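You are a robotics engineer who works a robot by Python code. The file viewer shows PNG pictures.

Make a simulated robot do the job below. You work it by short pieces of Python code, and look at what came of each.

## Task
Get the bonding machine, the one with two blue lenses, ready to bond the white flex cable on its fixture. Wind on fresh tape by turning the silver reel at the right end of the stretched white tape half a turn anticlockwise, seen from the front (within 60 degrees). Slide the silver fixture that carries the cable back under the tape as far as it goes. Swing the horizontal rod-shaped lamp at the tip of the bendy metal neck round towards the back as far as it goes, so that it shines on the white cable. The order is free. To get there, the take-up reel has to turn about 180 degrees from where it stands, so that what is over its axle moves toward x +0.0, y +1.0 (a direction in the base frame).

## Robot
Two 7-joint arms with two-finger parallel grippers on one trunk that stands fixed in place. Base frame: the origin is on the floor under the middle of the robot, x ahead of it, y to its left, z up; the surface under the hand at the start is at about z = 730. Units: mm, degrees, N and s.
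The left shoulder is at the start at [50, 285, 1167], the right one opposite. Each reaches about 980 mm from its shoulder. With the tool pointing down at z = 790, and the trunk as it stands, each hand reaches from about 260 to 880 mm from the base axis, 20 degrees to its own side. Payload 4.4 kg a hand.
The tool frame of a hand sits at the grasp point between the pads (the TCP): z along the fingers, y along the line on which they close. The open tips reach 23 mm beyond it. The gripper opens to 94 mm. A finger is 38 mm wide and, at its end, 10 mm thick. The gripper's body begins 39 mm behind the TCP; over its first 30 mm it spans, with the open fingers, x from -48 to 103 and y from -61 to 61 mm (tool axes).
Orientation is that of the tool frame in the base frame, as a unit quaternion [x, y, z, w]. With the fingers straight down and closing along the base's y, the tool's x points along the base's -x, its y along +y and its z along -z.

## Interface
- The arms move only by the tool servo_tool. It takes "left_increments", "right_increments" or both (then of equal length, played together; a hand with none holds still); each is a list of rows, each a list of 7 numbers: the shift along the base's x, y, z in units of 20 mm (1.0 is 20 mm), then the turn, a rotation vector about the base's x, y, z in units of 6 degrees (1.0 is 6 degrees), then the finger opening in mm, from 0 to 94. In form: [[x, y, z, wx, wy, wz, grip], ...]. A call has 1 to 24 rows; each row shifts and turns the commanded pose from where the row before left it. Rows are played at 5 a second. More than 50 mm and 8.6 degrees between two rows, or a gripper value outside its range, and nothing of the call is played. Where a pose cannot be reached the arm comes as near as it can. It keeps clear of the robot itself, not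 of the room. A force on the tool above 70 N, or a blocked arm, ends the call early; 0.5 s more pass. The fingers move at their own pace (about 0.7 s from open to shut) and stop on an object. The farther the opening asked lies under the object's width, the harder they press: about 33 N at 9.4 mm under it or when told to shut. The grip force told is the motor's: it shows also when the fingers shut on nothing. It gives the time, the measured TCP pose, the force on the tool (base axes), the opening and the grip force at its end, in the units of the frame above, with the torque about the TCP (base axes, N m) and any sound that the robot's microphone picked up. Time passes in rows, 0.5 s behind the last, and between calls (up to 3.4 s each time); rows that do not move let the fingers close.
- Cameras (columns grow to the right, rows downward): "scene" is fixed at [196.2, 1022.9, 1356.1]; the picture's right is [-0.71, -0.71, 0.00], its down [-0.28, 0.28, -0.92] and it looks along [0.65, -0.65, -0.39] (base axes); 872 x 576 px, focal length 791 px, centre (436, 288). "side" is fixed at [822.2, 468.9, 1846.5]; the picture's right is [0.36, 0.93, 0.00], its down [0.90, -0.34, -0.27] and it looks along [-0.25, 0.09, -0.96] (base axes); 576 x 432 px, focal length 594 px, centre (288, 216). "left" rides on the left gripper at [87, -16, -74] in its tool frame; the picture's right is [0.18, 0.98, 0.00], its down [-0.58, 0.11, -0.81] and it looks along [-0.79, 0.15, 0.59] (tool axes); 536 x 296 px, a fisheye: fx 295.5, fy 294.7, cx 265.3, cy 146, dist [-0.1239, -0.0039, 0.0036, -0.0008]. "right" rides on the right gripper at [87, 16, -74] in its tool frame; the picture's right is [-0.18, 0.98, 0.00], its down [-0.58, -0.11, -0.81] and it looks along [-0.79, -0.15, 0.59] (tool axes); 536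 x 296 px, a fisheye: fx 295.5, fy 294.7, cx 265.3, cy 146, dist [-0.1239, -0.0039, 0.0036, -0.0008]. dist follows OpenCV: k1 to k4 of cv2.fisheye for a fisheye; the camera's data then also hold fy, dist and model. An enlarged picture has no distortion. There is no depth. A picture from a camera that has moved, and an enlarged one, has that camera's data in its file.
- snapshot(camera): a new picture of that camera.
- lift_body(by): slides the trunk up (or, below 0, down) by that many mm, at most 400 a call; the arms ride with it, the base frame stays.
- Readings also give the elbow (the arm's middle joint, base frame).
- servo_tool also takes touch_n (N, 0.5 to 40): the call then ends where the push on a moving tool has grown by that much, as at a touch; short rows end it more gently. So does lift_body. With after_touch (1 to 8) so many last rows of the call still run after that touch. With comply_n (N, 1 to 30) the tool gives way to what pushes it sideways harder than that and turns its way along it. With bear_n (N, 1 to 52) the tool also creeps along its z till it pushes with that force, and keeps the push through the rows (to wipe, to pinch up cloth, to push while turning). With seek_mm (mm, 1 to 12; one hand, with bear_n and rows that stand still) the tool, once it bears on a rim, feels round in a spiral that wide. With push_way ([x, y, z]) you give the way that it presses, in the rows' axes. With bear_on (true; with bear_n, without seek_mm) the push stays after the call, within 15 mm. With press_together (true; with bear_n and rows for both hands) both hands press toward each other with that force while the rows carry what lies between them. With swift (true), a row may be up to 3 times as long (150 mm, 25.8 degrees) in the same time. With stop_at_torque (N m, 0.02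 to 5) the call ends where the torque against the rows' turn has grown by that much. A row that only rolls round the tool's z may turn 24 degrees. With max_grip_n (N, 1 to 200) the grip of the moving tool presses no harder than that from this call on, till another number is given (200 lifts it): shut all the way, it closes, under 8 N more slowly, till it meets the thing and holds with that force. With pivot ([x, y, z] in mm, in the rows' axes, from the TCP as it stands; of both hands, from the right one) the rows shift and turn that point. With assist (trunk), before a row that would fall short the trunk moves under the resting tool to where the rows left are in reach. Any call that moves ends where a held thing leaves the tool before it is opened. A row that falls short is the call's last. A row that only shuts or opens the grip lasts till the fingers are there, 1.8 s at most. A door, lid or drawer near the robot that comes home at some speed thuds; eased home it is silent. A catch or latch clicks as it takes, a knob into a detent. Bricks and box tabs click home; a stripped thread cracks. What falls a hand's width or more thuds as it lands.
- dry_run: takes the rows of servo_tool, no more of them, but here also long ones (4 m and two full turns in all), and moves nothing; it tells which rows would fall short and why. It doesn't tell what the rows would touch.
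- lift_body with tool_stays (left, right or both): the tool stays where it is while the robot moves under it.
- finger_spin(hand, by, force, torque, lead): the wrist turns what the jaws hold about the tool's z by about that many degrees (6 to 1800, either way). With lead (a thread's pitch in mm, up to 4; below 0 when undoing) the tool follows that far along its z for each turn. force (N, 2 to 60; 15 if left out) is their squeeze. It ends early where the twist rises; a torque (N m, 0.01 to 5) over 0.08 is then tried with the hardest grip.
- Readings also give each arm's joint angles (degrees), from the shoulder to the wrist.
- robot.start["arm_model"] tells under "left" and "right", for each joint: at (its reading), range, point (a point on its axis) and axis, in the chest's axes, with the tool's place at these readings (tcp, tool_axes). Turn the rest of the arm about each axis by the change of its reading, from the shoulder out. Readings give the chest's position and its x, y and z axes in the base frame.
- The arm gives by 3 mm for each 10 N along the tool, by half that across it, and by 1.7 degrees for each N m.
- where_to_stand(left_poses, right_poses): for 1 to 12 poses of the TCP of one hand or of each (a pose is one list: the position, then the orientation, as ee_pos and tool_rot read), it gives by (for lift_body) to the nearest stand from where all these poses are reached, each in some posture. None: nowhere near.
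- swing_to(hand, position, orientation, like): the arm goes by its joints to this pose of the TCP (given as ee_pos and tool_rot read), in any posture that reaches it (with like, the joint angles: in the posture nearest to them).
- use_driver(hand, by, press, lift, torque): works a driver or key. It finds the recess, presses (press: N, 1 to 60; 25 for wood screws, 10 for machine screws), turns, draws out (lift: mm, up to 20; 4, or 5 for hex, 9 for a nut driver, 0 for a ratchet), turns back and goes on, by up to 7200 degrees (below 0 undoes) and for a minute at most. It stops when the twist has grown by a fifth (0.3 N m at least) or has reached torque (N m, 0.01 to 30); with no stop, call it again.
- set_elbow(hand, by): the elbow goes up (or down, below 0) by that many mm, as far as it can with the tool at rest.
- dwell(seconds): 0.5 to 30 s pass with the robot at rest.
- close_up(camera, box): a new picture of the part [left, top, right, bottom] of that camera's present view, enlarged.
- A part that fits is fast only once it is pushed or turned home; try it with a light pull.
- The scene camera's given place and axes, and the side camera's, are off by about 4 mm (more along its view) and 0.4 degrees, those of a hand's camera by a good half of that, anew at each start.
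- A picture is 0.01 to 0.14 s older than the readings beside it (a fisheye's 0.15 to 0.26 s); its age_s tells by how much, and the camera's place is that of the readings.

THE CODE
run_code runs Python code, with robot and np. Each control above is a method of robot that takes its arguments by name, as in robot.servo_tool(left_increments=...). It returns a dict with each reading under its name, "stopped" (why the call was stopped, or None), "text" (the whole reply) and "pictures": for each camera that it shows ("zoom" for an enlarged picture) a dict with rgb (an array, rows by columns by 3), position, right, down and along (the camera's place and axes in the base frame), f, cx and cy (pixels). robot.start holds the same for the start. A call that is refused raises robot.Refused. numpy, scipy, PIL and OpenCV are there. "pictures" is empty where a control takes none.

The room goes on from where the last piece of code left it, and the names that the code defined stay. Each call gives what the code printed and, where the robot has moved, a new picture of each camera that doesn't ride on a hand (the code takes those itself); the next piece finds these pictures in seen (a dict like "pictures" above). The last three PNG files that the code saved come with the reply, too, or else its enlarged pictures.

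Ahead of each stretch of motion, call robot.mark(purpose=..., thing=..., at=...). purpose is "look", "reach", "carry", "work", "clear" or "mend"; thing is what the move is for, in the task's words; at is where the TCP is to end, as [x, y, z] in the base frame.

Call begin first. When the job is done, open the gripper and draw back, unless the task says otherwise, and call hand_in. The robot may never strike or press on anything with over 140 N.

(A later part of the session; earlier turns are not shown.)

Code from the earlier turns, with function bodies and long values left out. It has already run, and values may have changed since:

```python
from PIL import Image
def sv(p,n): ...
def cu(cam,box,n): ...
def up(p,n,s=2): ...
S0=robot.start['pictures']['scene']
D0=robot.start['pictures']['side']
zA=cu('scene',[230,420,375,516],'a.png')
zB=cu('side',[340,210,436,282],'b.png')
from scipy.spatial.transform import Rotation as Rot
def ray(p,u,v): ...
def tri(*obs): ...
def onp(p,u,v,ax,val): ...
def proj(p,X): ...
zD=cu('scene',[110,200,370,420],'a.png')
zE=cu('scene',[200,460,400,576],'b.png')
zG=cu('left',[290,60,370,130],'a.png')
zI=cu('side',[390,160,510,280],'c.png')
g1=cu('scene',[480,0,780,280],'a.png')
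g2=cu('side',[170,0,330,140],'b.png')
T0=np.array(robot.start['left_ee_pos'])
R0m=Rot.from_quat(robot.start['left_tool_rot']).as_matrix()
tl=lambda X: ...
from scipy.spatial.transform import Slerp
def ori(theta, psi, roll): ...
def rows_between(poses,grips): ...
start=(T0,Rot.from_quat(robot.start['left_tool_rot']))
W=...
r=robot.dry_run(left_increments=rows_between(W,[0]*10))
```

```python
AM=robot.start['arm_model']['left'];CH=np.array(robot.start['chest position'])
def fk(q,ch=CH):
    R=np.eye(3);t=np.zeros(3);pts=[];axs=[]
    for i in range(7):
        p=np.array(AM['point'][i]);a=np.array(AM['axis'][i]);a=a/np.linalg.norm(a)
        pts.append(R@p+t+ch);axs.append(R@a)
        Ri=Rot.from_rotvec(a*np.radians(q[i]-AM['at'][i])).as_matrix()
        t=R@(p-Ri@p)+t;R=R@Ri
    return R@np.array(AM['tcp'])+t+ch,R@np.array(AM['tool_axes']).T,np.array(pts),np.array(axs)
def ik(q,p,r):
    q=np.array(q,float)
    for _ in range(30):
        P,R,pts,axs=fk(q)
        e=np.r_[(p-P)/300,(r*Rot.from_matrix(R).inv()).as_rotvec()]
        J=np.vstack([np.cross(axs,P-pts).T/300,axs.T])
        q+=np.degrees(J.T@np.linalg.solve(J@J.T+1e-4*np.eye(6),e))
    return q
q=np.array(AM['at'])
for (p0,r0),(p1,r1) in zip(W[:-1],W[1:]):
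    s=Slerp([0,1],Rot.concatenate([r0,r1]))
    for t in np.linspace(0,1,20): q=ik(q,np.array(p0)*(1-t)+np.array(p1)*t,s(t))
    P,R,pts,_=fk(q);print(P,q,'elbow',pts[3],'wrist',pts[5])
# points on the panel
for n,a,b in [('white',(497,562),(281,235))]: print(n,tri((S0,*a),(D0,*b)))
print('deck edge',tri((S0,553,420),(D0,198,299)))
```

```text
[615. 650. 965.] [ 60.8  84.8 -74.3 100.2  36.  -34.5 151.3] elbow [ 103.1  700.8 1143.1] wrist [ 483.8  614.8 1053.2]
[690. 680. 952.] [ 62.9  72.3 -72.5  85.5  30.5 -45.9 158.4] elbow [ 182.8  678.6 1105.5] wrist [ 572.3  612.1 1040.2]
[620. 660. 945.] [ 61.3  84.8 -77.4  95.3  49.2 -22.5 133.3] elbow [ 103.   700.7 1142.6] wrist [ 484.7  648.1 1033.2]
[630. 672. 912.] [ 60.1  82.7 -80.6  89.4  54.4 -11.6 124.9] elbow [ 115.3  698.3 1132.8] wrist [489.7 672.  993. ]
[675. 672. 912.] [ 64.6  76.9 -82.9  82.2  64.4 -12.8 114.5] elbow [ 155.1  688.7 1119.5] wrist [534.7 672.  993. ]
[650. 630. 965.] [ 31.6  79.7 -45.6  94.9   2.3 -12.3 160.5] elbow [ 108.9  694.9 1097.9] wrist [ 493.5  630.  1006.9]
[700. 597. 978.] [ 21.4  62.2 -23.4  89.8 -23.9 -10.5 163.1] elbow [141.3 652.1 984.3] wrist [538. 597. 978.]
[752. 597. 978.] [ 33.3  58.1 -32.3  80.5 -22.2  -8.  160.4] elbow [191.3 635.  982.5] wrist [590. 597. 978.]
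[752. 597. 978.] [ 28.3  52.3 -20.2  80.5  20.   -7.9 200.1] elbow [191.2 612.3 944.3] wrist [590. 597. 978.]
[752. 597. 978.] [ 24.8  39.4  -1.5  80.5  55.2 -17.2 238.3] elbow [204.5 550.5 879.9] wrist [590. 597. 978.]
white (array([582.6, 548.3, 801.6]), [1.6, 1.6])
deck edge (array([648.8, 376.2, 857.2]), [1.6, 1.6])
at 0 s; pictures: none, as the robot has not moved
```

```python
# obstacle point clouds
def capsule(a,b,r0,r1=None,n=25):
    r1=r0 if r1 is None else r1
    t=np.linspace(0,1,n)[:,None];return np.c_[np.array(a)*(1-t)+np.array(b)*t,r0*(1-t)+r1*t]
def boxpts(lo,hi,st=4):
    g=[np.linspace(l,h,max(2,int((h-l)/st))) for l,h in zip(lo,hi)]
    P=np.stack(np.meshgrid(*g),-1).reshape(-1,3)
    m=((P==np.array(lo))|(P==np.array(hi))).any(1);return np.c_[P[m],np.zeros(m.sum())]
print('bracket lower front',onp(zD,558,307,1,689),onp(zD,566,264,1,689),'cam box lower front',onp(zD,582,213,1,689))
PV=np.array([674.5,719.5,945])
def world(phi,dx):
    d=np.array([np.cos(np.radians(phi)),np.sin(np.radians(phi)),-0.165])
    o=np.array([dx,0,0,0])
    return dict(fix=boxpts((661,655,862),(760,753,922))+o,base=boxpts((665,619,862),(800,765,881)),
      micF=capsule((614,708,908),(661,708,908),8)+o,micR=capsule((689,588,909),(689,655,909),8)+o,
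      lamp=np.r_[capsule(PV,PV+14*d,5),capsule(PV+14*d,PV+36*d,6,11.5),capsule(PV+36*d,PV+50*d,11.5,12.5)],
      neck=np.r_[capsule(PV,(668,738,946),6),capsule((668,738,946),(675,765,990),6),capsule((675,765,990),(695,803,1100),6)],
      lens=np.r_[capsule((748,704,1022),(718,704,1085),16),capsule((748,745,1022),(718,745,1085),16),boxpts((695,686,1076),(740,765,1100)),boxpts((667,686,1108),(720,765,1165))],
      reel=np.r_[capsule((772,597,978),(780,597,978),14),boxpts((779,562,943),(803,632,1013))],
      deck=boxpts((640,376,858),(800,860,862),8))
def handboxes(g):
    return dict(f1=((-19,g/2,-55),(19,g/2+12,23)),f2=((-19,-g/2-12,-55),(19,-g/2,23)),rail=((-30,-51,-97),(30,51,-39)),sb=((-49,-17,-92),(-30,17,-54)),cam=((30,-36,-100),(106,4,-55)),wr=((-42,-42,-210),(42,42,-97)))
def clear(p,r,g,Wd,skip=()):
    out=[]
    for n,P in Wd.items():
        L=r.inv().apply(P[:,:3]-p)
        for h,(lo,hi) in handboxes(g).items():
            if (n,h[0]) in skip: continue
            d=(np.linalg.norm(np.maximum(0,np.maximum(np.array(lo)-L,L-np.array(hi))),axis=1)-P[:,3]).min()
            out.append((round(float(d),1),n,h))
    return sorted(out)[:4]
def lamp_pose(phi,gap=0,s=38,z=945,th=15):
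    psi=np.interp(phi,[-76,10],[14,32]);r=ori(th,psi,0)
    a=np.radians(phi);d=np.array([np.cos(a),np.sin(a),0]);n=np.array([-np.sin(a),np.cos(a),0])
    c=PV+s*d-(11.5+gap)*n;c[2]=z
    return c-r.apply([0,-10,23]),r
for phi in (-76,-50,-25,0,15,30):
    p,r=lamp_pose(phi);print(phi,p,clear(p,r,0,world(phi,0),skip=[('lamp','f'),('fix','f')]))
def fix_pose(x,th=22,y=676,z=912):
    r=ori(th,0,0);return np.array([x,y,z])-r.apply([19,0,23]),r
for dx in (0,20,40,55):
    p,r=fix_pose(661+dx);print(dx,p,clear(p,r,0,world(5,dx),skip=[('fix','f'),('base','f')]))
for ro in (-105,-60,-30,0,30,60,75):
    print(ro,clear(np.array([751,597,978]),ori(0,0,ro),28,world(5,38),skip=[('reel','f')]))
W=[start,lamp_pose(-76,25),lamp_pose(-35),lamp_pose(5),([620,670,950],ori(18,10,0)),fix_pose(650),fix_pose(700),([650,630,965],ori(10,0,-40)),([700,597,978],ori(0,0,-105)),([752,597,978],ori(0,0,-105)),([752,597,978],ori(0,0,-15)),([752,597,978],ori(0,0,75))]
q=np.array(AM['at'])
for (p0,r0),(p1,r1) in zip(W[:-1],W[1:]):
    s=Slerp([0,1],Rot.concatenate([r0,r1]))
    for t in np.linspace(0,1,20): q=ik(q,np.array(p0)*(1-t)+np.array(p1)*t,s(t))
    P,R,pts,_=fk(q);print(P,q,'elbow',pts[3])
print(robot.dry_run(left_increments=rows_between(W,[0]*11))['text'])
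```

```text
bracket lower front [ 705.   689.  1073.9] [ 698.5  689.  1090.9] cam box lower front [ 687.7  689.  1111.4]
-76 [653.4 664.8 951. ] [(15.9, 'micR', 'f1'), (21.3, 'micR', 'f2'), (21.9, 'micF', 'rail'), (25.7, 'micF', 'f2')]
-50 [672.5 666.2 951. ] [(10.9, 'micR', 'f1'), (16.4, 'micR', 'f2'), (17.7, 'micF', 'rail'), (30.1, 'micF', 'f2')]
-25 [688.1 674.7 951. ] [(16.2, 'fix', 'rail'), (16.2, 'micR', 'f1'), (16.8, 'micF', 'rail'), (21.7, 'micR', 'f2')]
0 [698.2 688.3 951. ] [(10.1, 'fix', 'rail'), (14.3, 'fix', 'sb'), (15.5, 'micR', 'rail'), (16.1, 'micF', 'rail')]
15 [700.6 698.  951. ] [(7.0, 'fix', 'sb'), (10.1, 'fix', 'rail'), (14.1, 'neck', 'f2'), (15.1, 'micR', 'rail')]
30 [699.6 708.3 951. ] [(4.8, 'neck', 'f2'), (6.3, 'fix', 'sb'), (10.1, 'fix', 'rail'), (13.9, 'micF', 'sb')]
0 [632.6 676.  903. ] [(11.9, 'micF', 'rail'), (12.0, 'micF', 'f2'), (14.9, 'deck', 'f1'), (14.9, 'deck', 'f2')]
20 [652.6 676.  903. ] [(11.9, 'micF', 'rail'), (12.0, 'micF', 'f2'), (14.8, 'deck', 'f1'), (14.8, 'deck', 'f2')]
40 [672.6 676.  903. ] [(11.9, 'micF', 'rail'), (12.0, 'micF', 'f2'), (15.2, 'deck', 'f1'), (15.2, 'deck', 'f2')]
55 [687.6 676.  903. ] [(2.7, 'neck', 'rail'), (6.9, 'lamp', 'rail'), (11.9, 'micF', 'rail'), (12.0, 'micF', 'f2')]
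-105 [(12.1, 'micR', 'rail'), (21.5, 'fix', 'rail'), (31.1, 'micR', 'f1'), (46.0, 'reel', 'rail')]
-60 [(10.0, 'micR', 'rail'), (29.0, 'micR', 'f1'), (29.4, 'fix', 'sb'), (34.3, 'micR', 'sb')]
-30 [(21.4, 'micR', 'rail'), (27.0, 'micR', 'sb'), (29.0, 'fix', 'sb'), (31.7, 'micR', 'f1')]
0 [(26.9, 'fix', 'rail'), (28.1, 'micR', 'sb'), (33.8, 'micR', 'rail'), (41.6, 'fix', 'sb')]
30 [(15.1, 'micR', 'rail'), (23.4, 'lens', 'cam'), (27.0, 'micR', 'sb'), (27.2, 'fix', 'rail')]
60 [(9.9, 'micR', 'rail'), (26.5, 'fix', 'rail'), (29.0, 'lens', 'cam'), (29.0, 'micR', 'f2')]
75 [(12.1, 'micR', 'rail'), (21.5, 'fix', 'rail'), (21.8, 'neck', 'cam'), (22.8, 'lamp', 'cam')]
[629.1 658.7 951. ] [ 68.5  83.4 -90.6  97.5 -13.8 -28.4 -72.4] elbow [ 113.6  699.2 1141.2]
[682.4 670.5 951. ] [ 71.   75.5 -90.7  89.3  -5.5 -35.7 -77.9] elbow [ 167.7  686.  1125.8]
[699.4 691.4 951. ] [ 71.8  72.  -90.6  84.5  -1.7 -42.3 -79.1] elbow [ 191.3  677.6 1120. ]
[620. 670. 950.] [ 69.6  85.4 -91.4  96.6  -9.8 -21.  -77.1] elbow [ 100.4  701.3 1147.3]
[621.6 676.  903. ] [ 60.9  83.5 -86.2  89.7 -28.7  -7.  -61.9] elbow [ 110.   699.3 1134.7]
[671.6 676.  903. ] [ 69.4  77.2 -93.4  82.  -21.3  -5.1 -68. ] elbow [ 155.3  689.4 1125.8]
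[650. 630. 965.] [ 70.2  82.  -91.9  94.5 -43.5 -17.1 -87.5] elbow [ 123.7  697.4 1139.3]
[700. 597. 978.] [  76.6   74.3  -99.7   89.8  -56.   -27.7 -139.5] elbow [ 178.7  683.2 1132.5]
[752. 597. 978.] [  77.    67.6  -98.7   80.6  -57.9  -25.  -136.2] elbow [ 223.1  665.2 1123.4]
[752. 597. 978.] [ 62.2  67.5 -78.1  80.5 -57.  -20.1 -54.4] elbow [ 210.5  664.7 1086.6]
[752. 597. 978.] [ 43.5  63.7 -50.5  80.5 -48.7 -12.8  16.4] elbow [ 197.   654.  1030.3]
every row is in reach
at 0 s; pictures: scene, side
```

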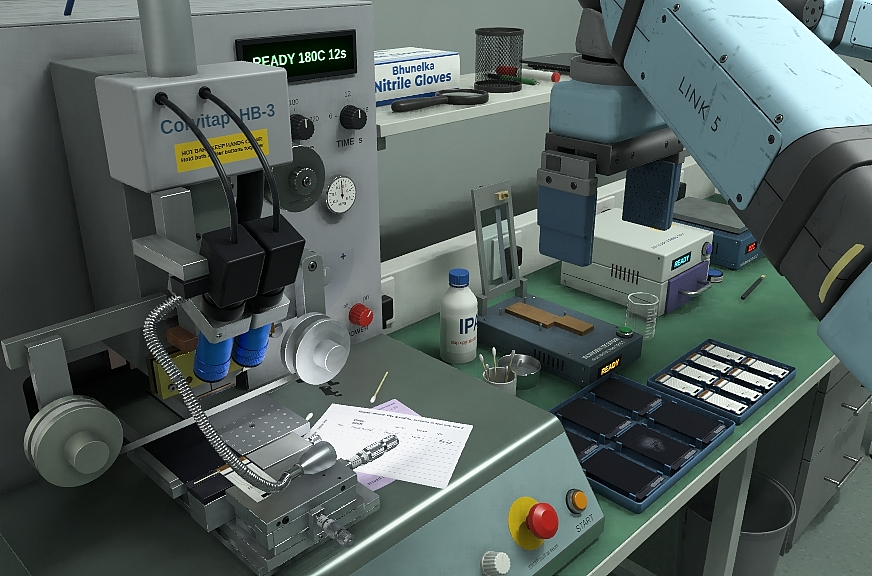

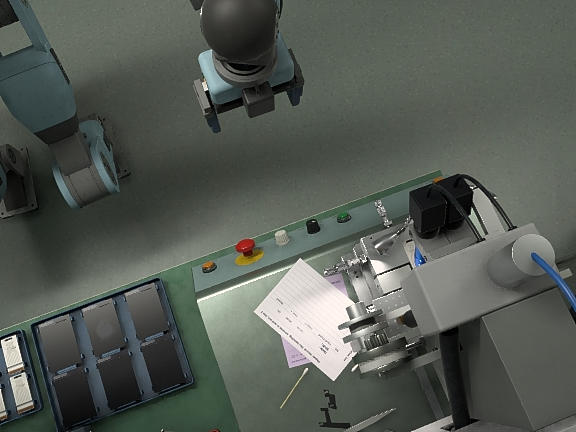

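```python
def ease(n,a=0.2):
    t=(np.arange(n)+.5)/n;v=np.minimum(1,np.minimum(t,1-t)/a*0.8+0.2);return np.r_[0,np.cumsum(v)/v.sum()].clip(0,1)
def bez(P,t):
    P=[np.array(p,float) for p in P]
    while len(P)>1:P=[a*(1-t)+b*t for a,b in zip(P[:-1],P[1:])]
    return P[0]
def show(r):
    print({k:v for k,v in r.items() if k.startswith('left') or k in('stopped','time','chest position')})
def cur(r): return np.array(r['left_ee_pos'],float),Rot.from_quat(r['left_tool_rot'])
p1,r1=lamp_pose(-76,22,z=947,th=18)
sl=Slerp([0,1],Rot.concatenate([start[1],r1]))
poses=[(bez([T0,[520,590,1060],p1-[55,14,-25],p1],t),sl(t)) for t in ease(24,0.15)]
print(min(clear(p,r,40,world(-76,0))[0] for p,r in poses))
rows=rows_between(poses,np.clip(np.linspace(90,-40,24),0,94))
print(np.max([np.linalg.norm(x[3:6])*6 for x in rows]))
d=robot.dry_run(left_increments=rows);print(d['text'])
if 'every row is in reach' in d['text']:
    robot.mark(purpose='reach',thing='lamp',at=[float(x) for x in p1])
    r=robot.servo_tool(left_increments=rows);show(r);cmd=(p1,r1);print(p1,r1.as_quat().round(3).tolist())
    L1=robot.snapshot(camera='left')['pictures']['left'];up(L1,'a.png')
    s1=cu('scene',[220,400,440,546],'b.png');d1=cu('side',[310,190,438,286],'c.png')
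```

```text
(15.4, 'fix', 'f1')
7.973486300887761
every row is in reach
{'stopped': None, 'time': 5.2, 'left_ee_pos': [631.4, 660.4, 952.2], 'left_tool_rot': [0.803, 0.1, 0.583, -0.074], 'left_contact_force': [-0.7, -1.0, 0.2], 'left_torque': [0.01, -0.02, -0.02], 'left_opening': 0.0, 'left_grip_force': 25.5, 'left_joint angles': [68.3, 83.2, -89.1, 97.2, -4.7, -27.8, -81.0], 'left_elbow': [111.6, 697.5, 1141.2], "left joints allow a turn about the tool's z of": [100.0, -360.0], 'chest position': [0.6, -0.5, 1168.6]}
[632.4 659.5 954.1] [0.803, 0.099, 0.583, -0.072]
b.png (576, 872, 3) {'position': array([ 196.2, 1022.9, 1356.1]), 'right': array([-0.7, -0.7,  0. ]), 'down': array([-0.3,  0.3, -0.9]), 'along': array([ 0.6, -0.7, -0.4]), 'f': 3121.7, 'cx': 854.2, 'cy': -441.9, 'age_s': 0.1}
c.png (432, 576, 3) {'position': array([ 822.2,  468.9, 1846.5]), 'right': array([0.4, 0.9, 0. ]), 'down': array([ 0.9, -0.3, -0.3]), 'along': array([-0.2,  0.1, -1. ]), 'f': 2670.5, 'cx': -99.0, 'cy': 117.0, 'age_s': 0.07}
at 5 s; pictures: scene, side, a.png, b.png, c.png
```

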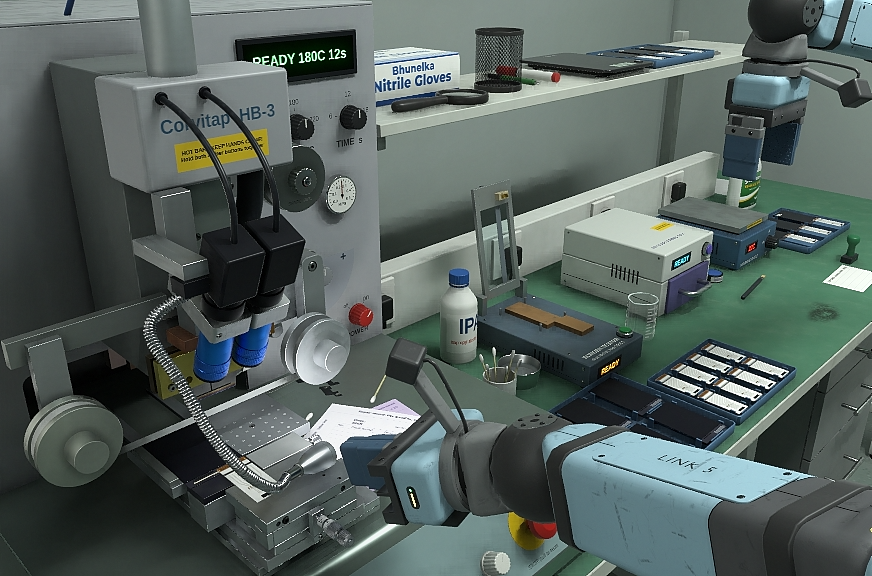

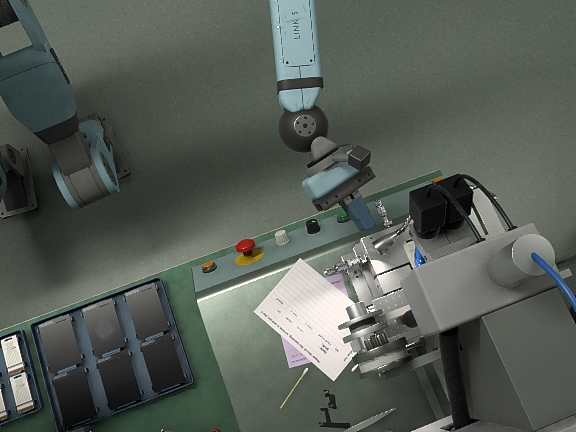

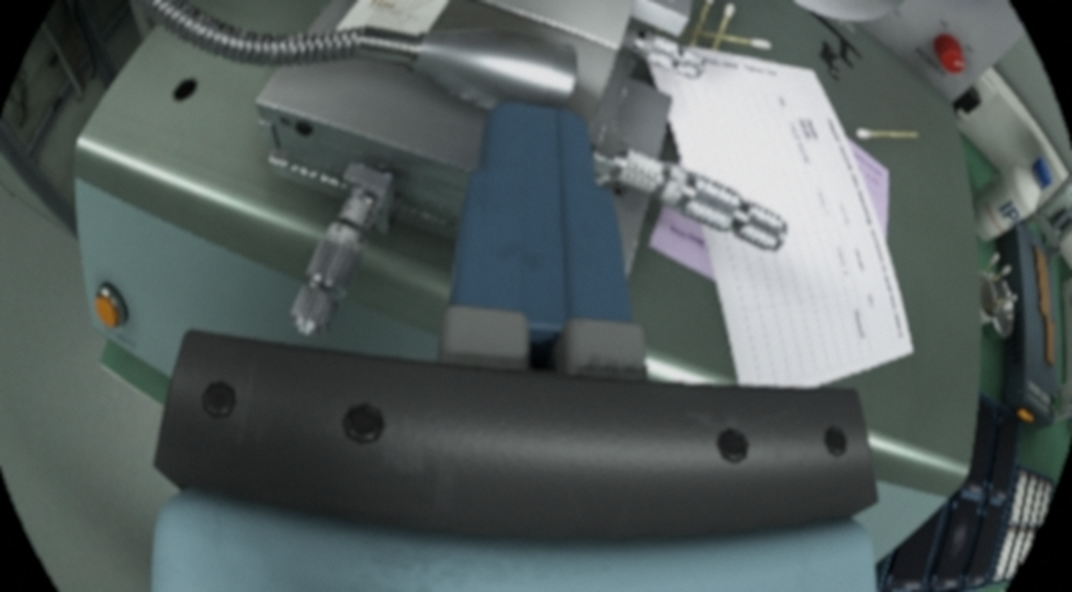

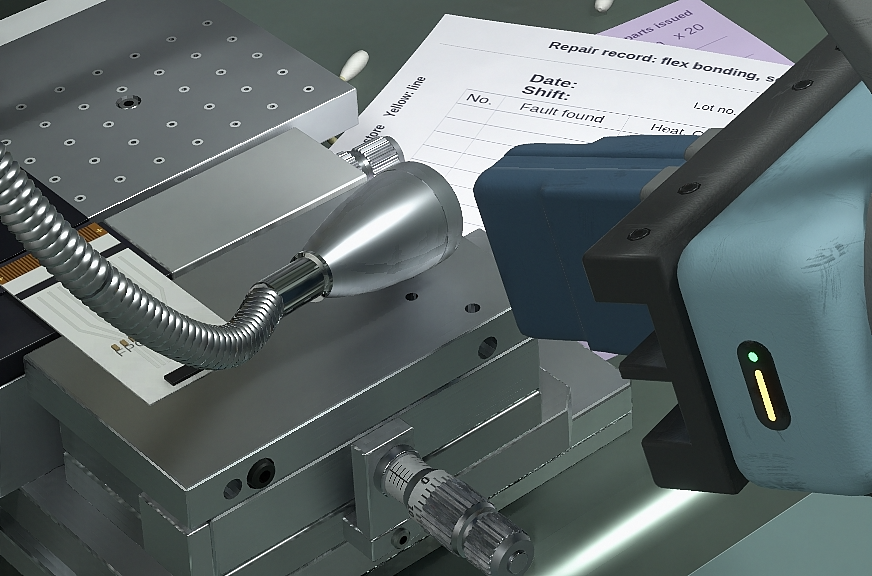

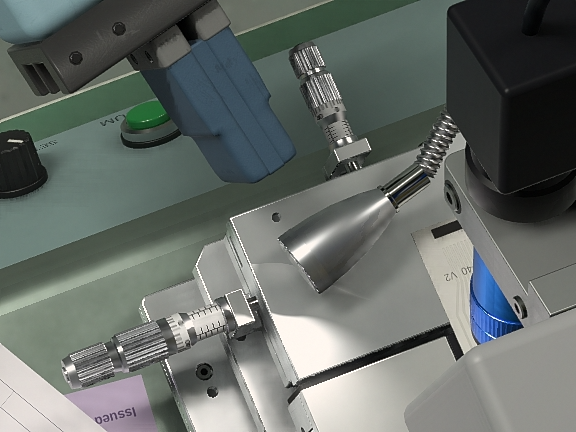

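```python
p,R=cur(r)
from PIL import ImageDraw
def over(pic,pts,n,s=1):
    im=Image.fromarray(np.asarray(pic['rgb']).astype(np.uint8));im=im.resize((im.width*s,im.height*s),Image.LANCZOS);d=ImageDraw.Draw(im)
    for u,v in (proj(pic,np.array(pts))+.5)*s-.5: d.ellipse([u-2,v-2,u+2,v+2],fill=(255,0,0))
    im.save(n)
tips=[p+R.apply([a,b,23]) for a in(19,-19) for b in(-10,0,10)]
print(np.array(tips));print(proj(s1,tips),proj(d1,tips))
print('seam top',tri((s1,490,168),(d1,271,173)))
over(s1,tips,'b.png');over(d1,tips,'c.png',2)
l1=cu('left',[120,0,330,170],'a.png')
over(l1,tips+[[674.3,720.3,946.8],[677.6,706.8,943.8],[687.2,667.9,937.6],[662,752.6,922],[608.7,709.5,909.3],[661,735.2,916.7]],'a.png',2)
```

```text
[[655.8 676.9 963.2]
 [658.3 667.2 963.2]
 [660.8 657.5 963.1]
 [644.4 674.1 927. ]
 [646.9 664.4 927. ]
 [649.4 654.7 927. ]]
[[481.1 185.6]
 [508.6 163. ]
 [535.4 141. ]
 [531.6 339.4]
 [558.1 315.4]
 [584.1 291.9]] [[296.5 157.7]
 [273.2 174. ]
 [249.8 190.4]
 [262.1 156.9]
 [239.6 172.6]
 [217.1 188.4]]
seam top (array([659.1, 668.8, 962.3]), [2.4, 2.4])
a.png (536, 536, 3) {'position': array([ 585.4,  663.6, 1056.7]), 'right': array([ 0.3, -0.9,  0.2]), 'down': array([-0.9, -0.3, -0.3]), 'along': array([ 0.3, -0.1, -0.9]), 'f': 586.8, 'cx': 385.7, 'cy': 435.0, 'age_s': 0.217}
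at 5 s; pictures: b.png, c.png, a.png
```

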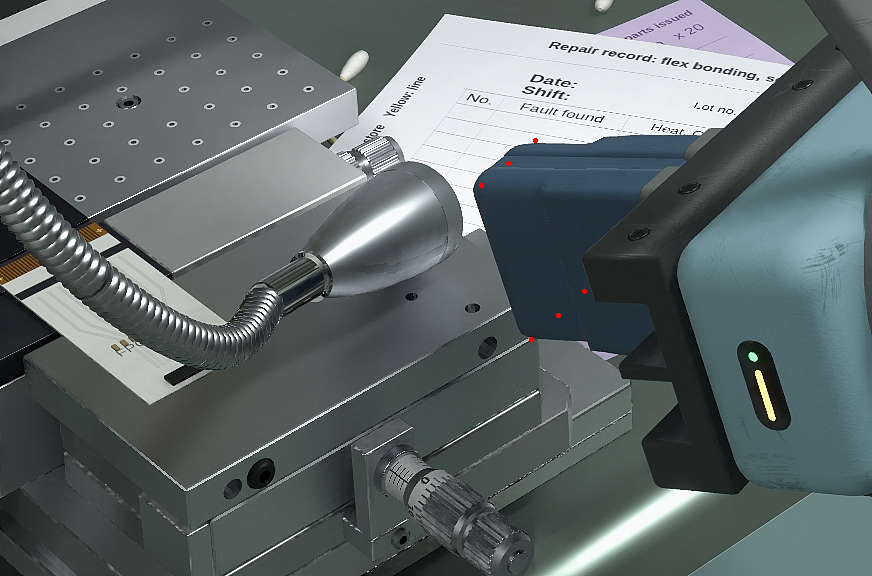

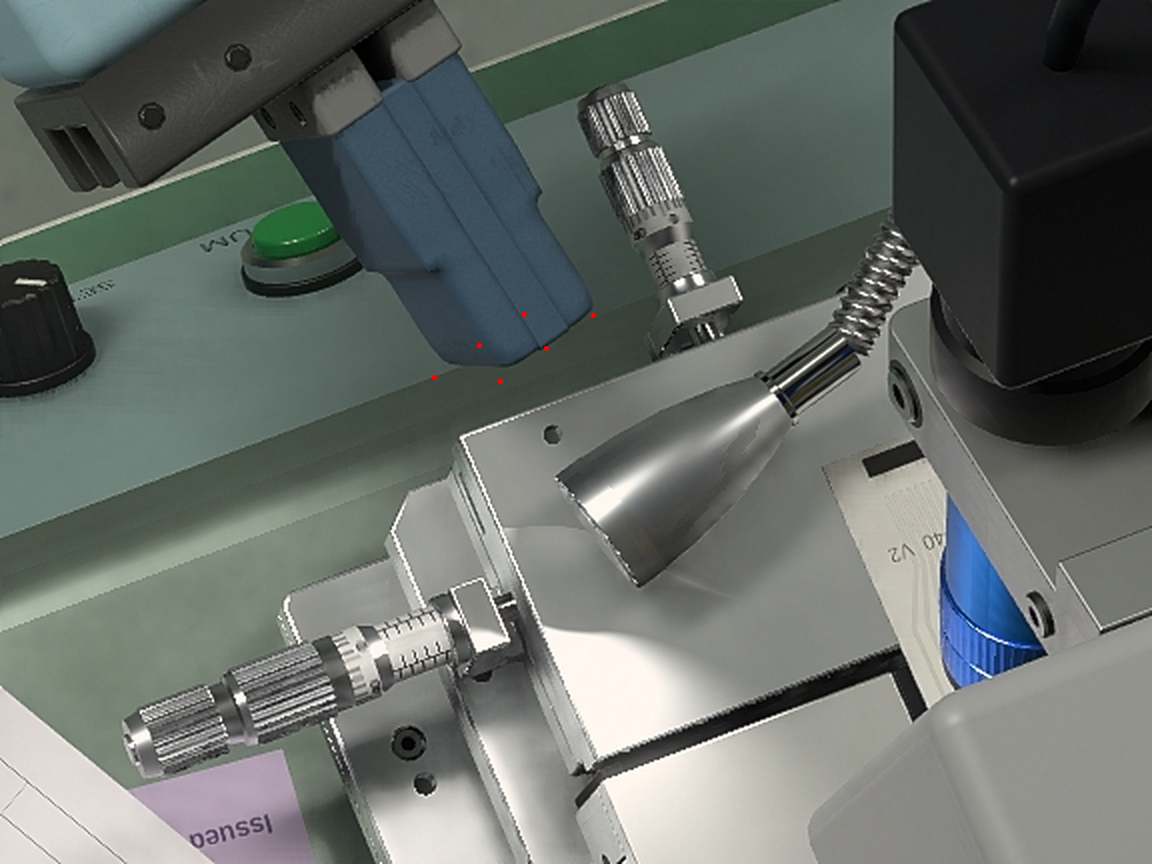

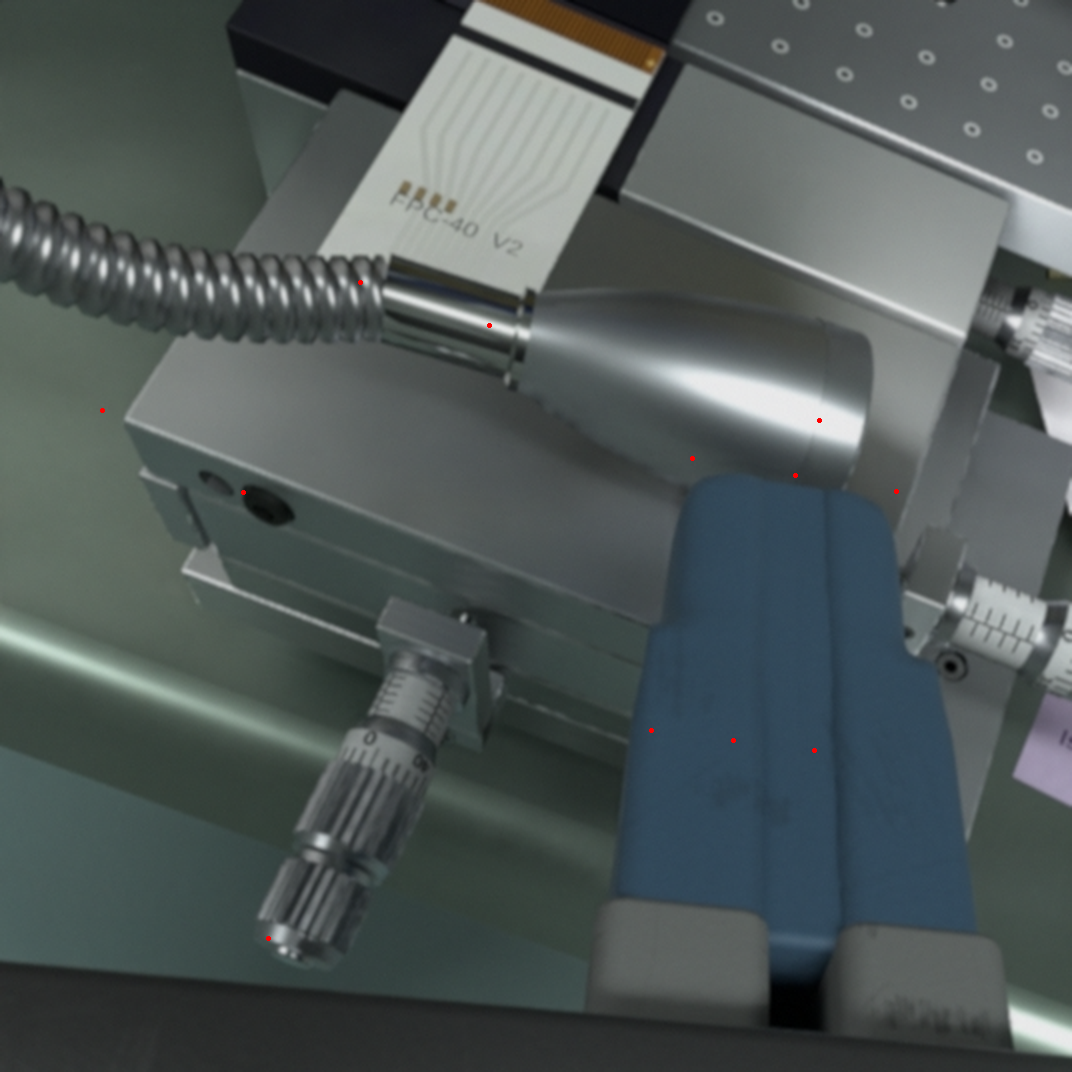

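```python
print('neck tip',tri((zA,346,333),(zB,385,112),(l1,193,150)),'FL',tri((zE,291,349),(l1,63,209)))
PV=np.array([674.3,717.3,945])
poses=[cmd]+[lamp_pose(-76,g,z=947,th=18) for g in (17,12,7,3,0)]+[lamp_pose(ph,0,z=947,th=18) for ph in np.linspace(-70,-28,8)]
rows=rows_between(poses,[0]*24)
robot.mark(purpose='work',thing='lamp',at=[float(x) for x in poses[-1][0]])
r=robot.servo_tool(left_increments=rows,touch_n=7);show(r);print(r['text'][:300]);cmd=poses[-1];print(cmd[0])
l2=cu('left',[120,0,330,170],'a.png');s2=cu('scene',[180,380,400,526],'b.png');d2=cu('side',[330,190,458,286],'c.png')
```

```text
neck tip (array([674.8, 719.3, 945.6]), [1.3, 1.2, 1.8]) FL (array([663.8, 751.3, 919.8]), [0.4, 0.4])
{'stopped': None, 'time': 8.2, 'left_ee_pos': [686.8, 671.6, 953.7], 'left_tool_rot': [0.791, 0.169, 0.574, -0.123], 'left_contact_force': [-1.0, -0.6, 0.2], 'left_torque': [-0.04, 0.03, -0.01], 'left_opening': 0.0, 'left_grip_force': 26.0, 'left_joint angles': [70.4, 74.9, -88.2, 88.8, 2.5, -36.9, -85.3], 'left_elbow': [172.3, 682.9, 1121.3], "left joints allow a turn about the tool's z of": [110.0, -360.0], 'chest position': [0.6, -0.5, 1168.6]}
time: 8.2
left_ee_pos: [686.8, 671.6, 953.7]
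left_tool_rot: [0.791, 0.169, 0.574, -0.123]
left_contact_force: [-1.0, -0.6, 0.2]
left_torque: [-0.04, 0.03, -0.01]
left_opening: 0.0
left_grip_force: 26.0
left_joint angles: [70.4, 74.9, -88.2, 88.8, 2.5, -36.9, -85.3]
left_elbow: [172.3, 682.9, 1121.3]
[686.6 671.3 954.1]
a.png (536, 536, 3) {'position': array([ 640.5,  668.7, 1059.9]), 'right': array([ 0.5, -0.9,  0.2]), 'down': array([-0.8, -0.5, -0.3]), 'along': array([ 0.3, -0. , -0.9]), 'f': 586.8, 'cx': 385.7, 'cy': 435.0, 'age_s': 0.237}
b.png (576, 872, 3) {'position': array([ 196.2, 1022.9, 1356.1]), 'right': array([-0.7, -0.7,  0. ]), 'down': array([-0.3,  0.3, -0.9]), 'along': array([ 0.6, -0.7, -0.4]), 'f': 3121.7, 'cx': 1012.0, 'cy': -363.0, 'age_s': 0.086}
c.png (432, 576, 3) {'position': array([ 822.2,  468.9, 1846.5]), 'right': array([0.4, 0.9, 0. ]), 'down': array([ 0.9, -0.3, -0.3]), 'along': array([-0.2,  0.1, -1. ]), 'f': 2670.5, 'cx': -189.0, 'cy': 117.0, 'age_s': 0.123}
at 8 s; pictures: scene, side, a.png, b.png, c.png
```

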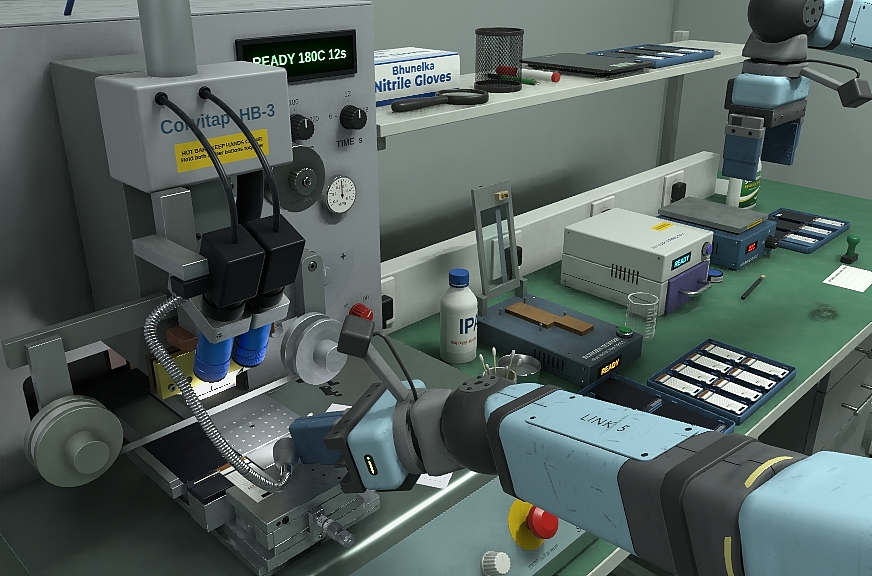

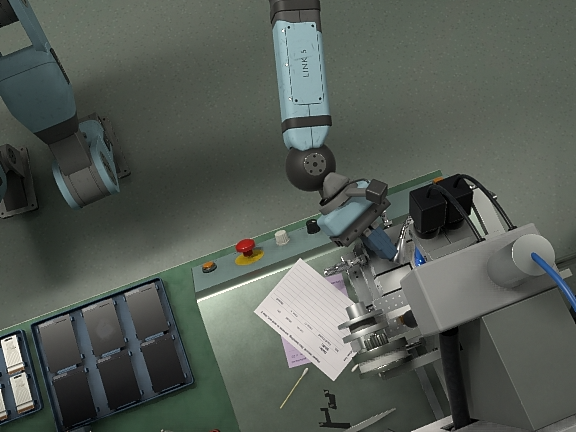

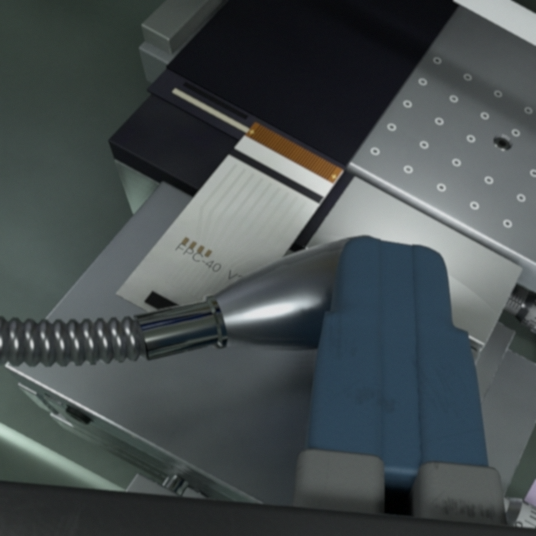

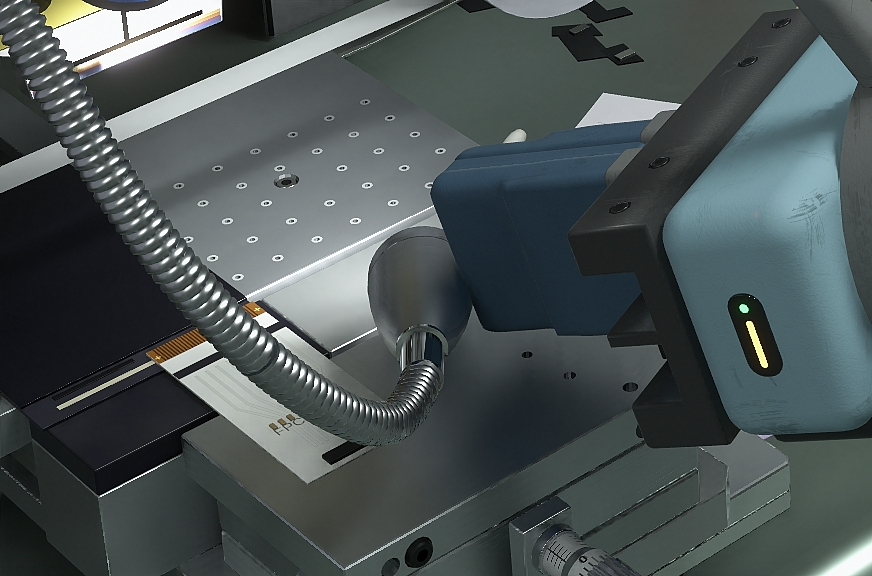

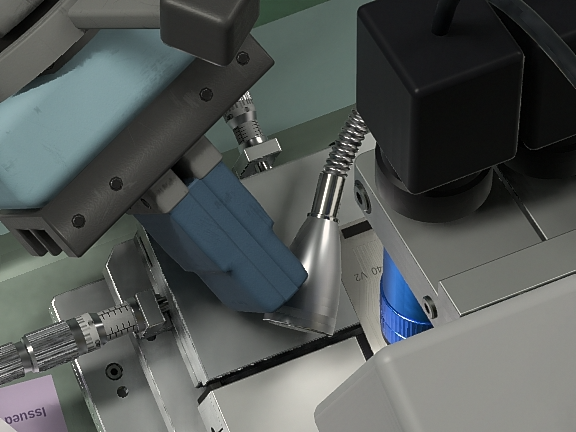

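```python
m=onp(d2,298,325,2,937.6);print('phi',np.degrees(np.arctan2(m[1]-720.3,m[0]-674.3)))
poses=[cmd]+[lamp_pose(ph,0,z=947,th=18) for ph in np.linspace(-25,23,17)]
print([clear(*poses[i],0,world(ph,0),skip=[('lamp','f'),('fix','f')]) for i,ph in((10,2),(17,23))])
rows=rows_between(poses,[0]*24)
robot.mark(purpose='work',thing='lamp',at=[float(x) for x in poses[11][0]])
r=robot.servo_tool(left_increments=rows,touch_n=3.5);show(r)
l2=cu('left',[120,0,330,170],'a.png');s2=cu('scene',[180,380,400,526],'b.png');d2=cu('side',[330,190,458,286],'c.png')
```

```text
phi -35.99337130956
[[(15.6, 'fix', 'rail'), (16.0, 'lens', 'cam'), (17.3, 'fix', 'sb'), (20.2, 'neck', 'f2')], [(8.7, 'fix', 'sb'), (9.3, 'neck', 'f2'), (10.0, 'lens', 'cam'), (15.6, 'fix', 'rail')]]
{'stopped': "stopped in row 15 (left hand): the force on the tool changed by as much as was asked; the commanded pose now lies on the row's line, as far along as the tool got", 'time': 11.6, 'left_ee_pos': [701.4, 691.8, 954.8], 'left_tool_rot': [0.777, 0.225, 0.566, -0.162], 'left_contact_force': [0.5, -0.3, 0.4], 'left_torque': [0.0, -0.01, 0.0], 'left_opening': 0.0, 'left_grip_force': 25.6, 'left_joint angles': [70.5, 71.8, -87.3, 84.3, 4.6, -42.9, -85.0], 'left_elbow': [191.6, 678.3, 1118.3], "left joints allow a turn about the tool's z of": [110.0, -360.0], 'chest position': [0.7, -0.6, 1168.6]}
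a.png (536, 536, 3) {'position': array([ 655.1,  681.2, 1059. ]), 'right': array([ 0.6, -0.8,  0.2]), 'down': array([-0.7, -0.6, -0.3]), 'along': array([ 0.3,  0. , -0.9]), 'f': 586.8, 'cx': 385.7, 'cy': 435.0, 'age_s': 0.227}
b.png (576, 872, 3) {'position': array([ 196.2, 1022.9, 1356.1]), 'right': array([-0.7, -0.7,  0. ]), 'down': array([-0.3,  0.3, -0.9]), 'along': array([ 0.6, -0.7, -0.4]), 'f': 3121.7, 'cx': 1012.0, 'cy': -363.0, 'age_s': 0.11}
c.png (432, 576, 3) {'position': array([ 822.2,  468.9, 1846.5]), 'right': array([0.4, 0.9, 0. ]), 'down': array([ 0.9, -0.3, -0.3]), 'along': array([-0.2,  0.1, -1. ]), 'f': 2670.5, 'cx': -189.0, 'cy': 117.0, 'age_s': 0.08}
at 12 s; pictures: scene, side, a.png, b.png, c.png
```

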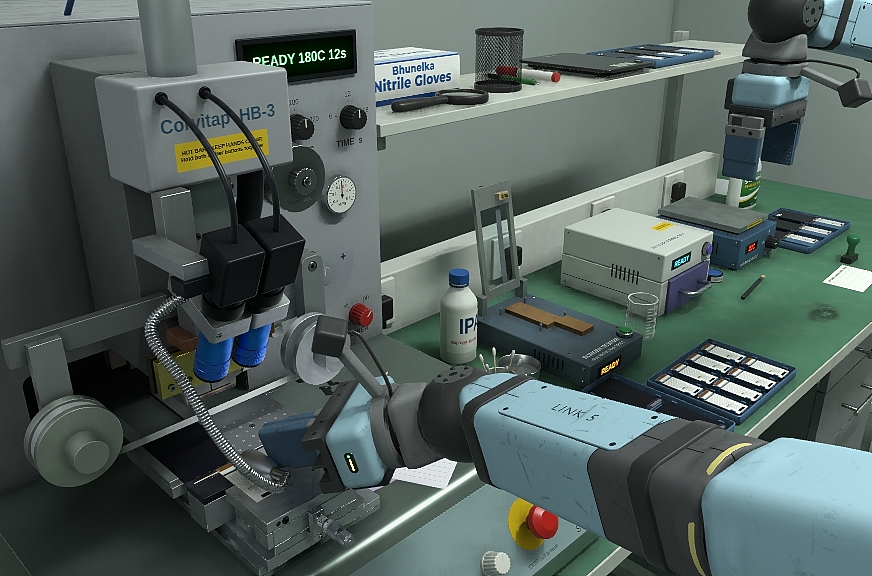

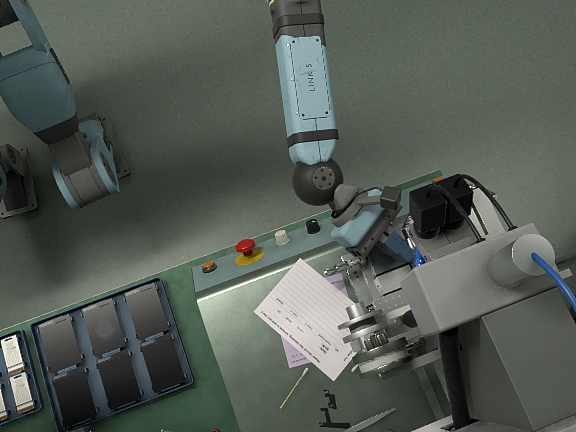

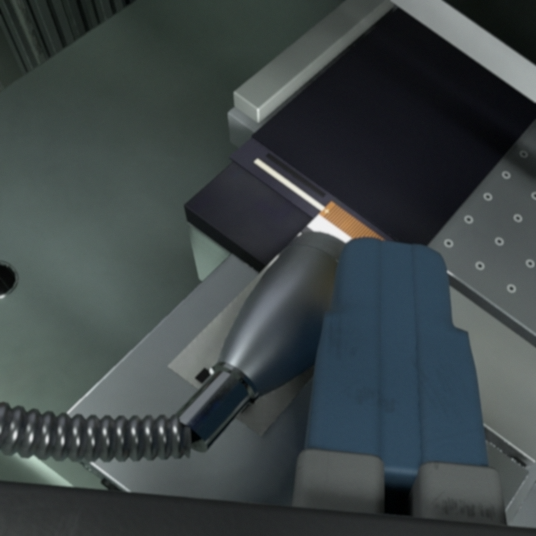

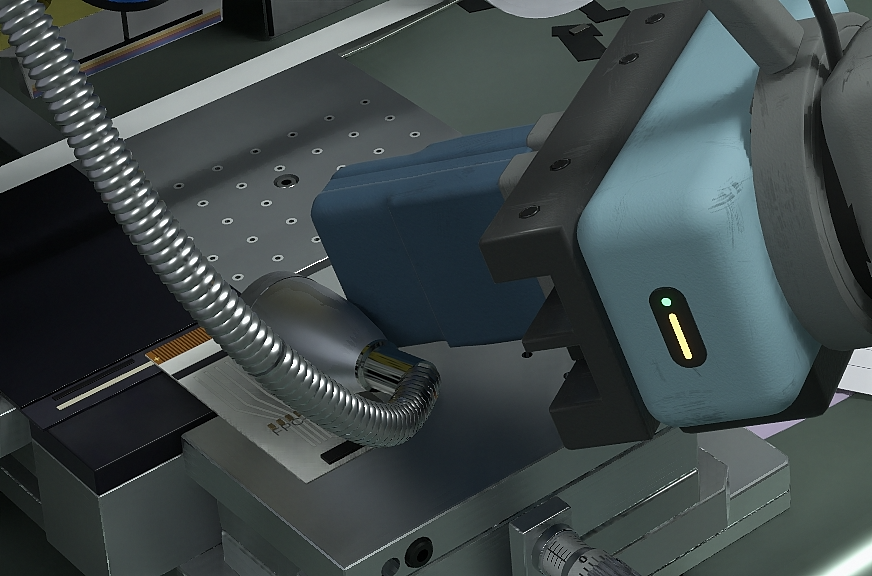

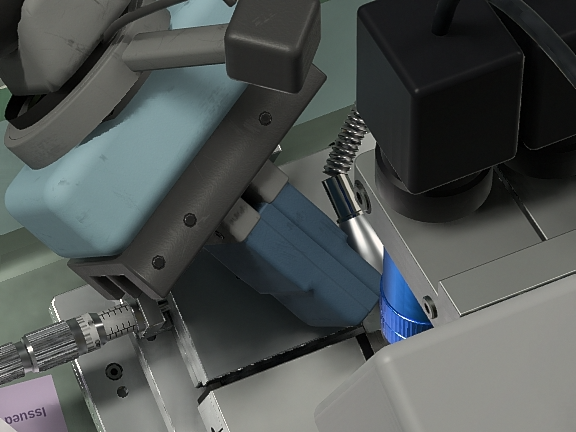

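```python
a=onp(l2,190,433,2,945);b=onp(l2,236,381,2,942.5);c=onp(l2,330,255,2,936.5);print(a,b,c,np.degrees(np.arctan2(*(b-a)[1::-1])),np.degrees(np.arctan2(*(c-a)[1::-1])))
a=onp(d2,335,179,2,946.8);b=onp(d2,350,216,2,943.8);print(a,b,np.degrees(np.arctan2(*(b-a)[1::-1])))
print('tape',onp(l2,400,8,2,950),onp(l2,535,100,2,950))
p,R=cur(r)
off=np.array([1,-2,-1.5,0])
def world2(phi,dx):
    w=world(phi,dx);return {k:(v if k=='lamp' else v+off) for k,v in w.items()}
pf,rf=fix_pose(652,th=22,y=674,z=910)
sl=Slerp([0,1],Rot.concatenate([R,rf]))
posesF=[(bez([p,p+[-25,-24,3],[620,662,962],[604,670,925],pf],t),sl(t)) for t in ease(11,0.25)]
for pp,rr in posesF: print(pp,clear(pp,rr,0,world2(5,0))[:3])
print(robot.dry_run(left_increments=rows_between(posesF+[fix_pose(710,22,674,910)],[0]*24))['text'])
```

```text
[673.8 716.8 945. ] [688.5 717.9 942.5] [729.8 723.8 936.5] 4.163396827961874 7.111433143202092
[675.7 719.5 946.8] [689.2 719.8 943.8] 1.4486995660549167
tape [794.  750.7 950. ] [794.8 707.8 950. ]
[701.4 691.8 954.8] [(-3.2, 'lamp', 'f2'), (7.1, 'lamp', 'f1'), (9.1, 'fix', 'f2')]
[697.2 688.2 955.3] [(0.8, 'lamp', 'f2'), (9.6, 'fix', 'f1'), (9.6, 'fix', 'f2')]
[688.3 682.4 956. ] [(8.0, 'lamp', 'f2'), (10.2, 'fix', 'f2'), (10.3, 'fix', 'f1')]
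[673.7 675.9 956.2] [(10.3, 'fix', 'f1'), (10.3, 'fix', 'f2'), (16.9, 'neck', 'f2')]
[657.3 671.2 954.6] [(8.6, 'fix', 'f1'), (8.6, 'fix', 'f2'), (19.3, 'neck', 'f2')]
[642.1 668.7 950.5] [(4.7, 'fix', 'f1'), (7.0, 'fix', 'f2'), (20.0, 'micF', 'f2')]
[629.5 667.9 943.7] [(13.3, 'fix', 'f1'), (16.1, 'fix', 'f2'), (17.5, 'micF', 'f2')]
[620.8 668.5 934.5] [(15.0, 'micF', 'f2'), (18.8, 'fix', 'f1'), (21.0, 'fix', 'f2')]
[616.6 670.1 923.5] [(13.7, 'micF', 'f2'), (19.2, 'fix', 'f1'), (20.6, 'fix', 'f2')]
[617.5 672.  912.4] [(12.6, 'micF', 'f2'), (15.5, 'fix', 'f1'), (16.2, 'fix', 'f2')]
[620.8 673.3 904.9] [(12.1, 'micF', 'f2'), (12.7, 'fix', 'f1'), (12.9, 'fix', 'f2')]
[623.6 674.  901. ] [(10.2, 'fix', 'f1'), (10.2, 'fix', 'f2'), (12.0, 'micF', 'f2')]
every row is in reach
at 12 s; pictures: scene, side
```

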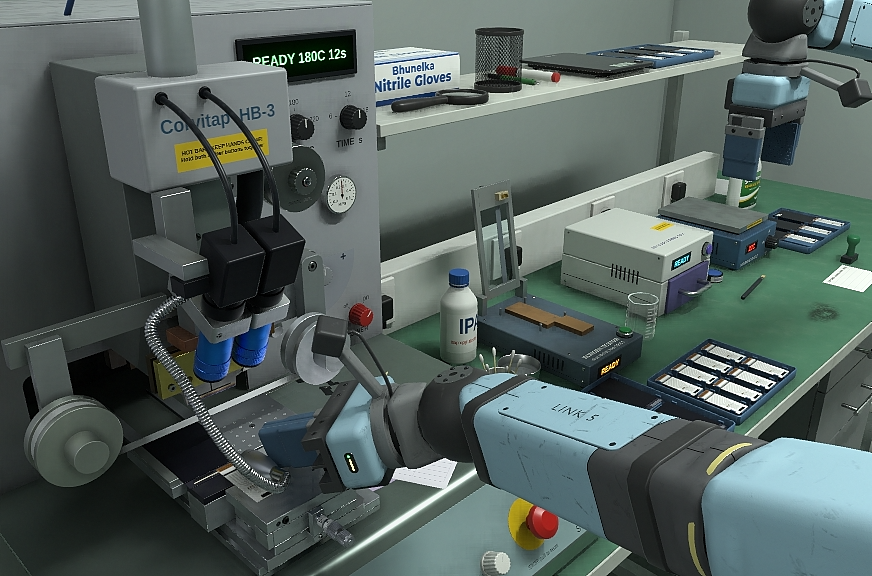

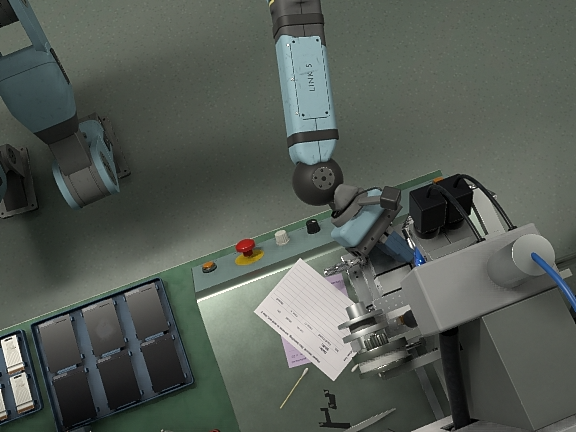

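```python
posesF=[(bez([p,p+[-25,-24,3],[612,662,974],[598,670,930],pf],t),sl(t)) for t in ease(12,0.25)]
print(min(clear(pp,rr,0,world2(5,0))[0] for pp,rr in posesF[3:]))
robot.mark(purpose='reach',thing='silver fixture',at=[float(x) for x in pf])
r=robot.servo_tool(left_increments=rows_between(posesF,[0]*24));show(r);print(pf,rf.as_quat().round(3).tolist())
L3=robot.snapshot(camera='left')['pictures']['left'];up(L3,'a.png');s3=cu('scene',[120,360,420,576],'b.png');d3=cu('side',[330,190,458,286],'c.png')
```

```text
(10.2, 'fix', 'f1')
{'stopped': None, 'time': 14.5, 'left_ee_pos': [622.0, 675.7, 898.7], 'left_tool_rot': [0.83, -0.002, 0.558, -0.002], 'left_contact_force': [-0.2, -0.2, -0.6], 'left_torque': [0.01, 0.0, 0.06], 'left_opening': 0.0, 'left_grip_force': 26.0, 'left_joint angles': [55.7, 83.0, -80.9, 89.3, -26.1, -7.0, -65.5], 'left_elbow': [112.4, 697.9, 1128.0], "left joints allow a turn about the tool's z of": [150.0, -360.0], 'chest position': [0.6, -0.4, 1168.6]}
[623.6 674.  901. ] [0.829, 0.0, 0.559, 0.0]
b.png (576, 872, 3) {'position': array([ 196.2, 1022.9, 1356.1]), 'right': array([-0.7, -0.7,  0. ]), 'down': array([-0.3,  0.3, -0.9]), 'along': array([ 0.6, -0.7, -0.4]), 'f': 2110.1, 'cx': 878.7, 'cy': -192.0, 'age_s': 0.117}
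c.png (432, 576, 3) {'position': array([ 822.2,  468.9, 1846.5]), 'right': array([0.4, 0.9, 0. ]), 'down': array([ 0.9, -0.3, -0.3]), 'along': array([-0.2,  0.1, -1. ]), 'f': 2670.5, 'cx': -189.0, 'cy': 117.0, 'age_s': 0.086}
at 14 s; pictures: scene, side, a.png, b.png, c.png
```

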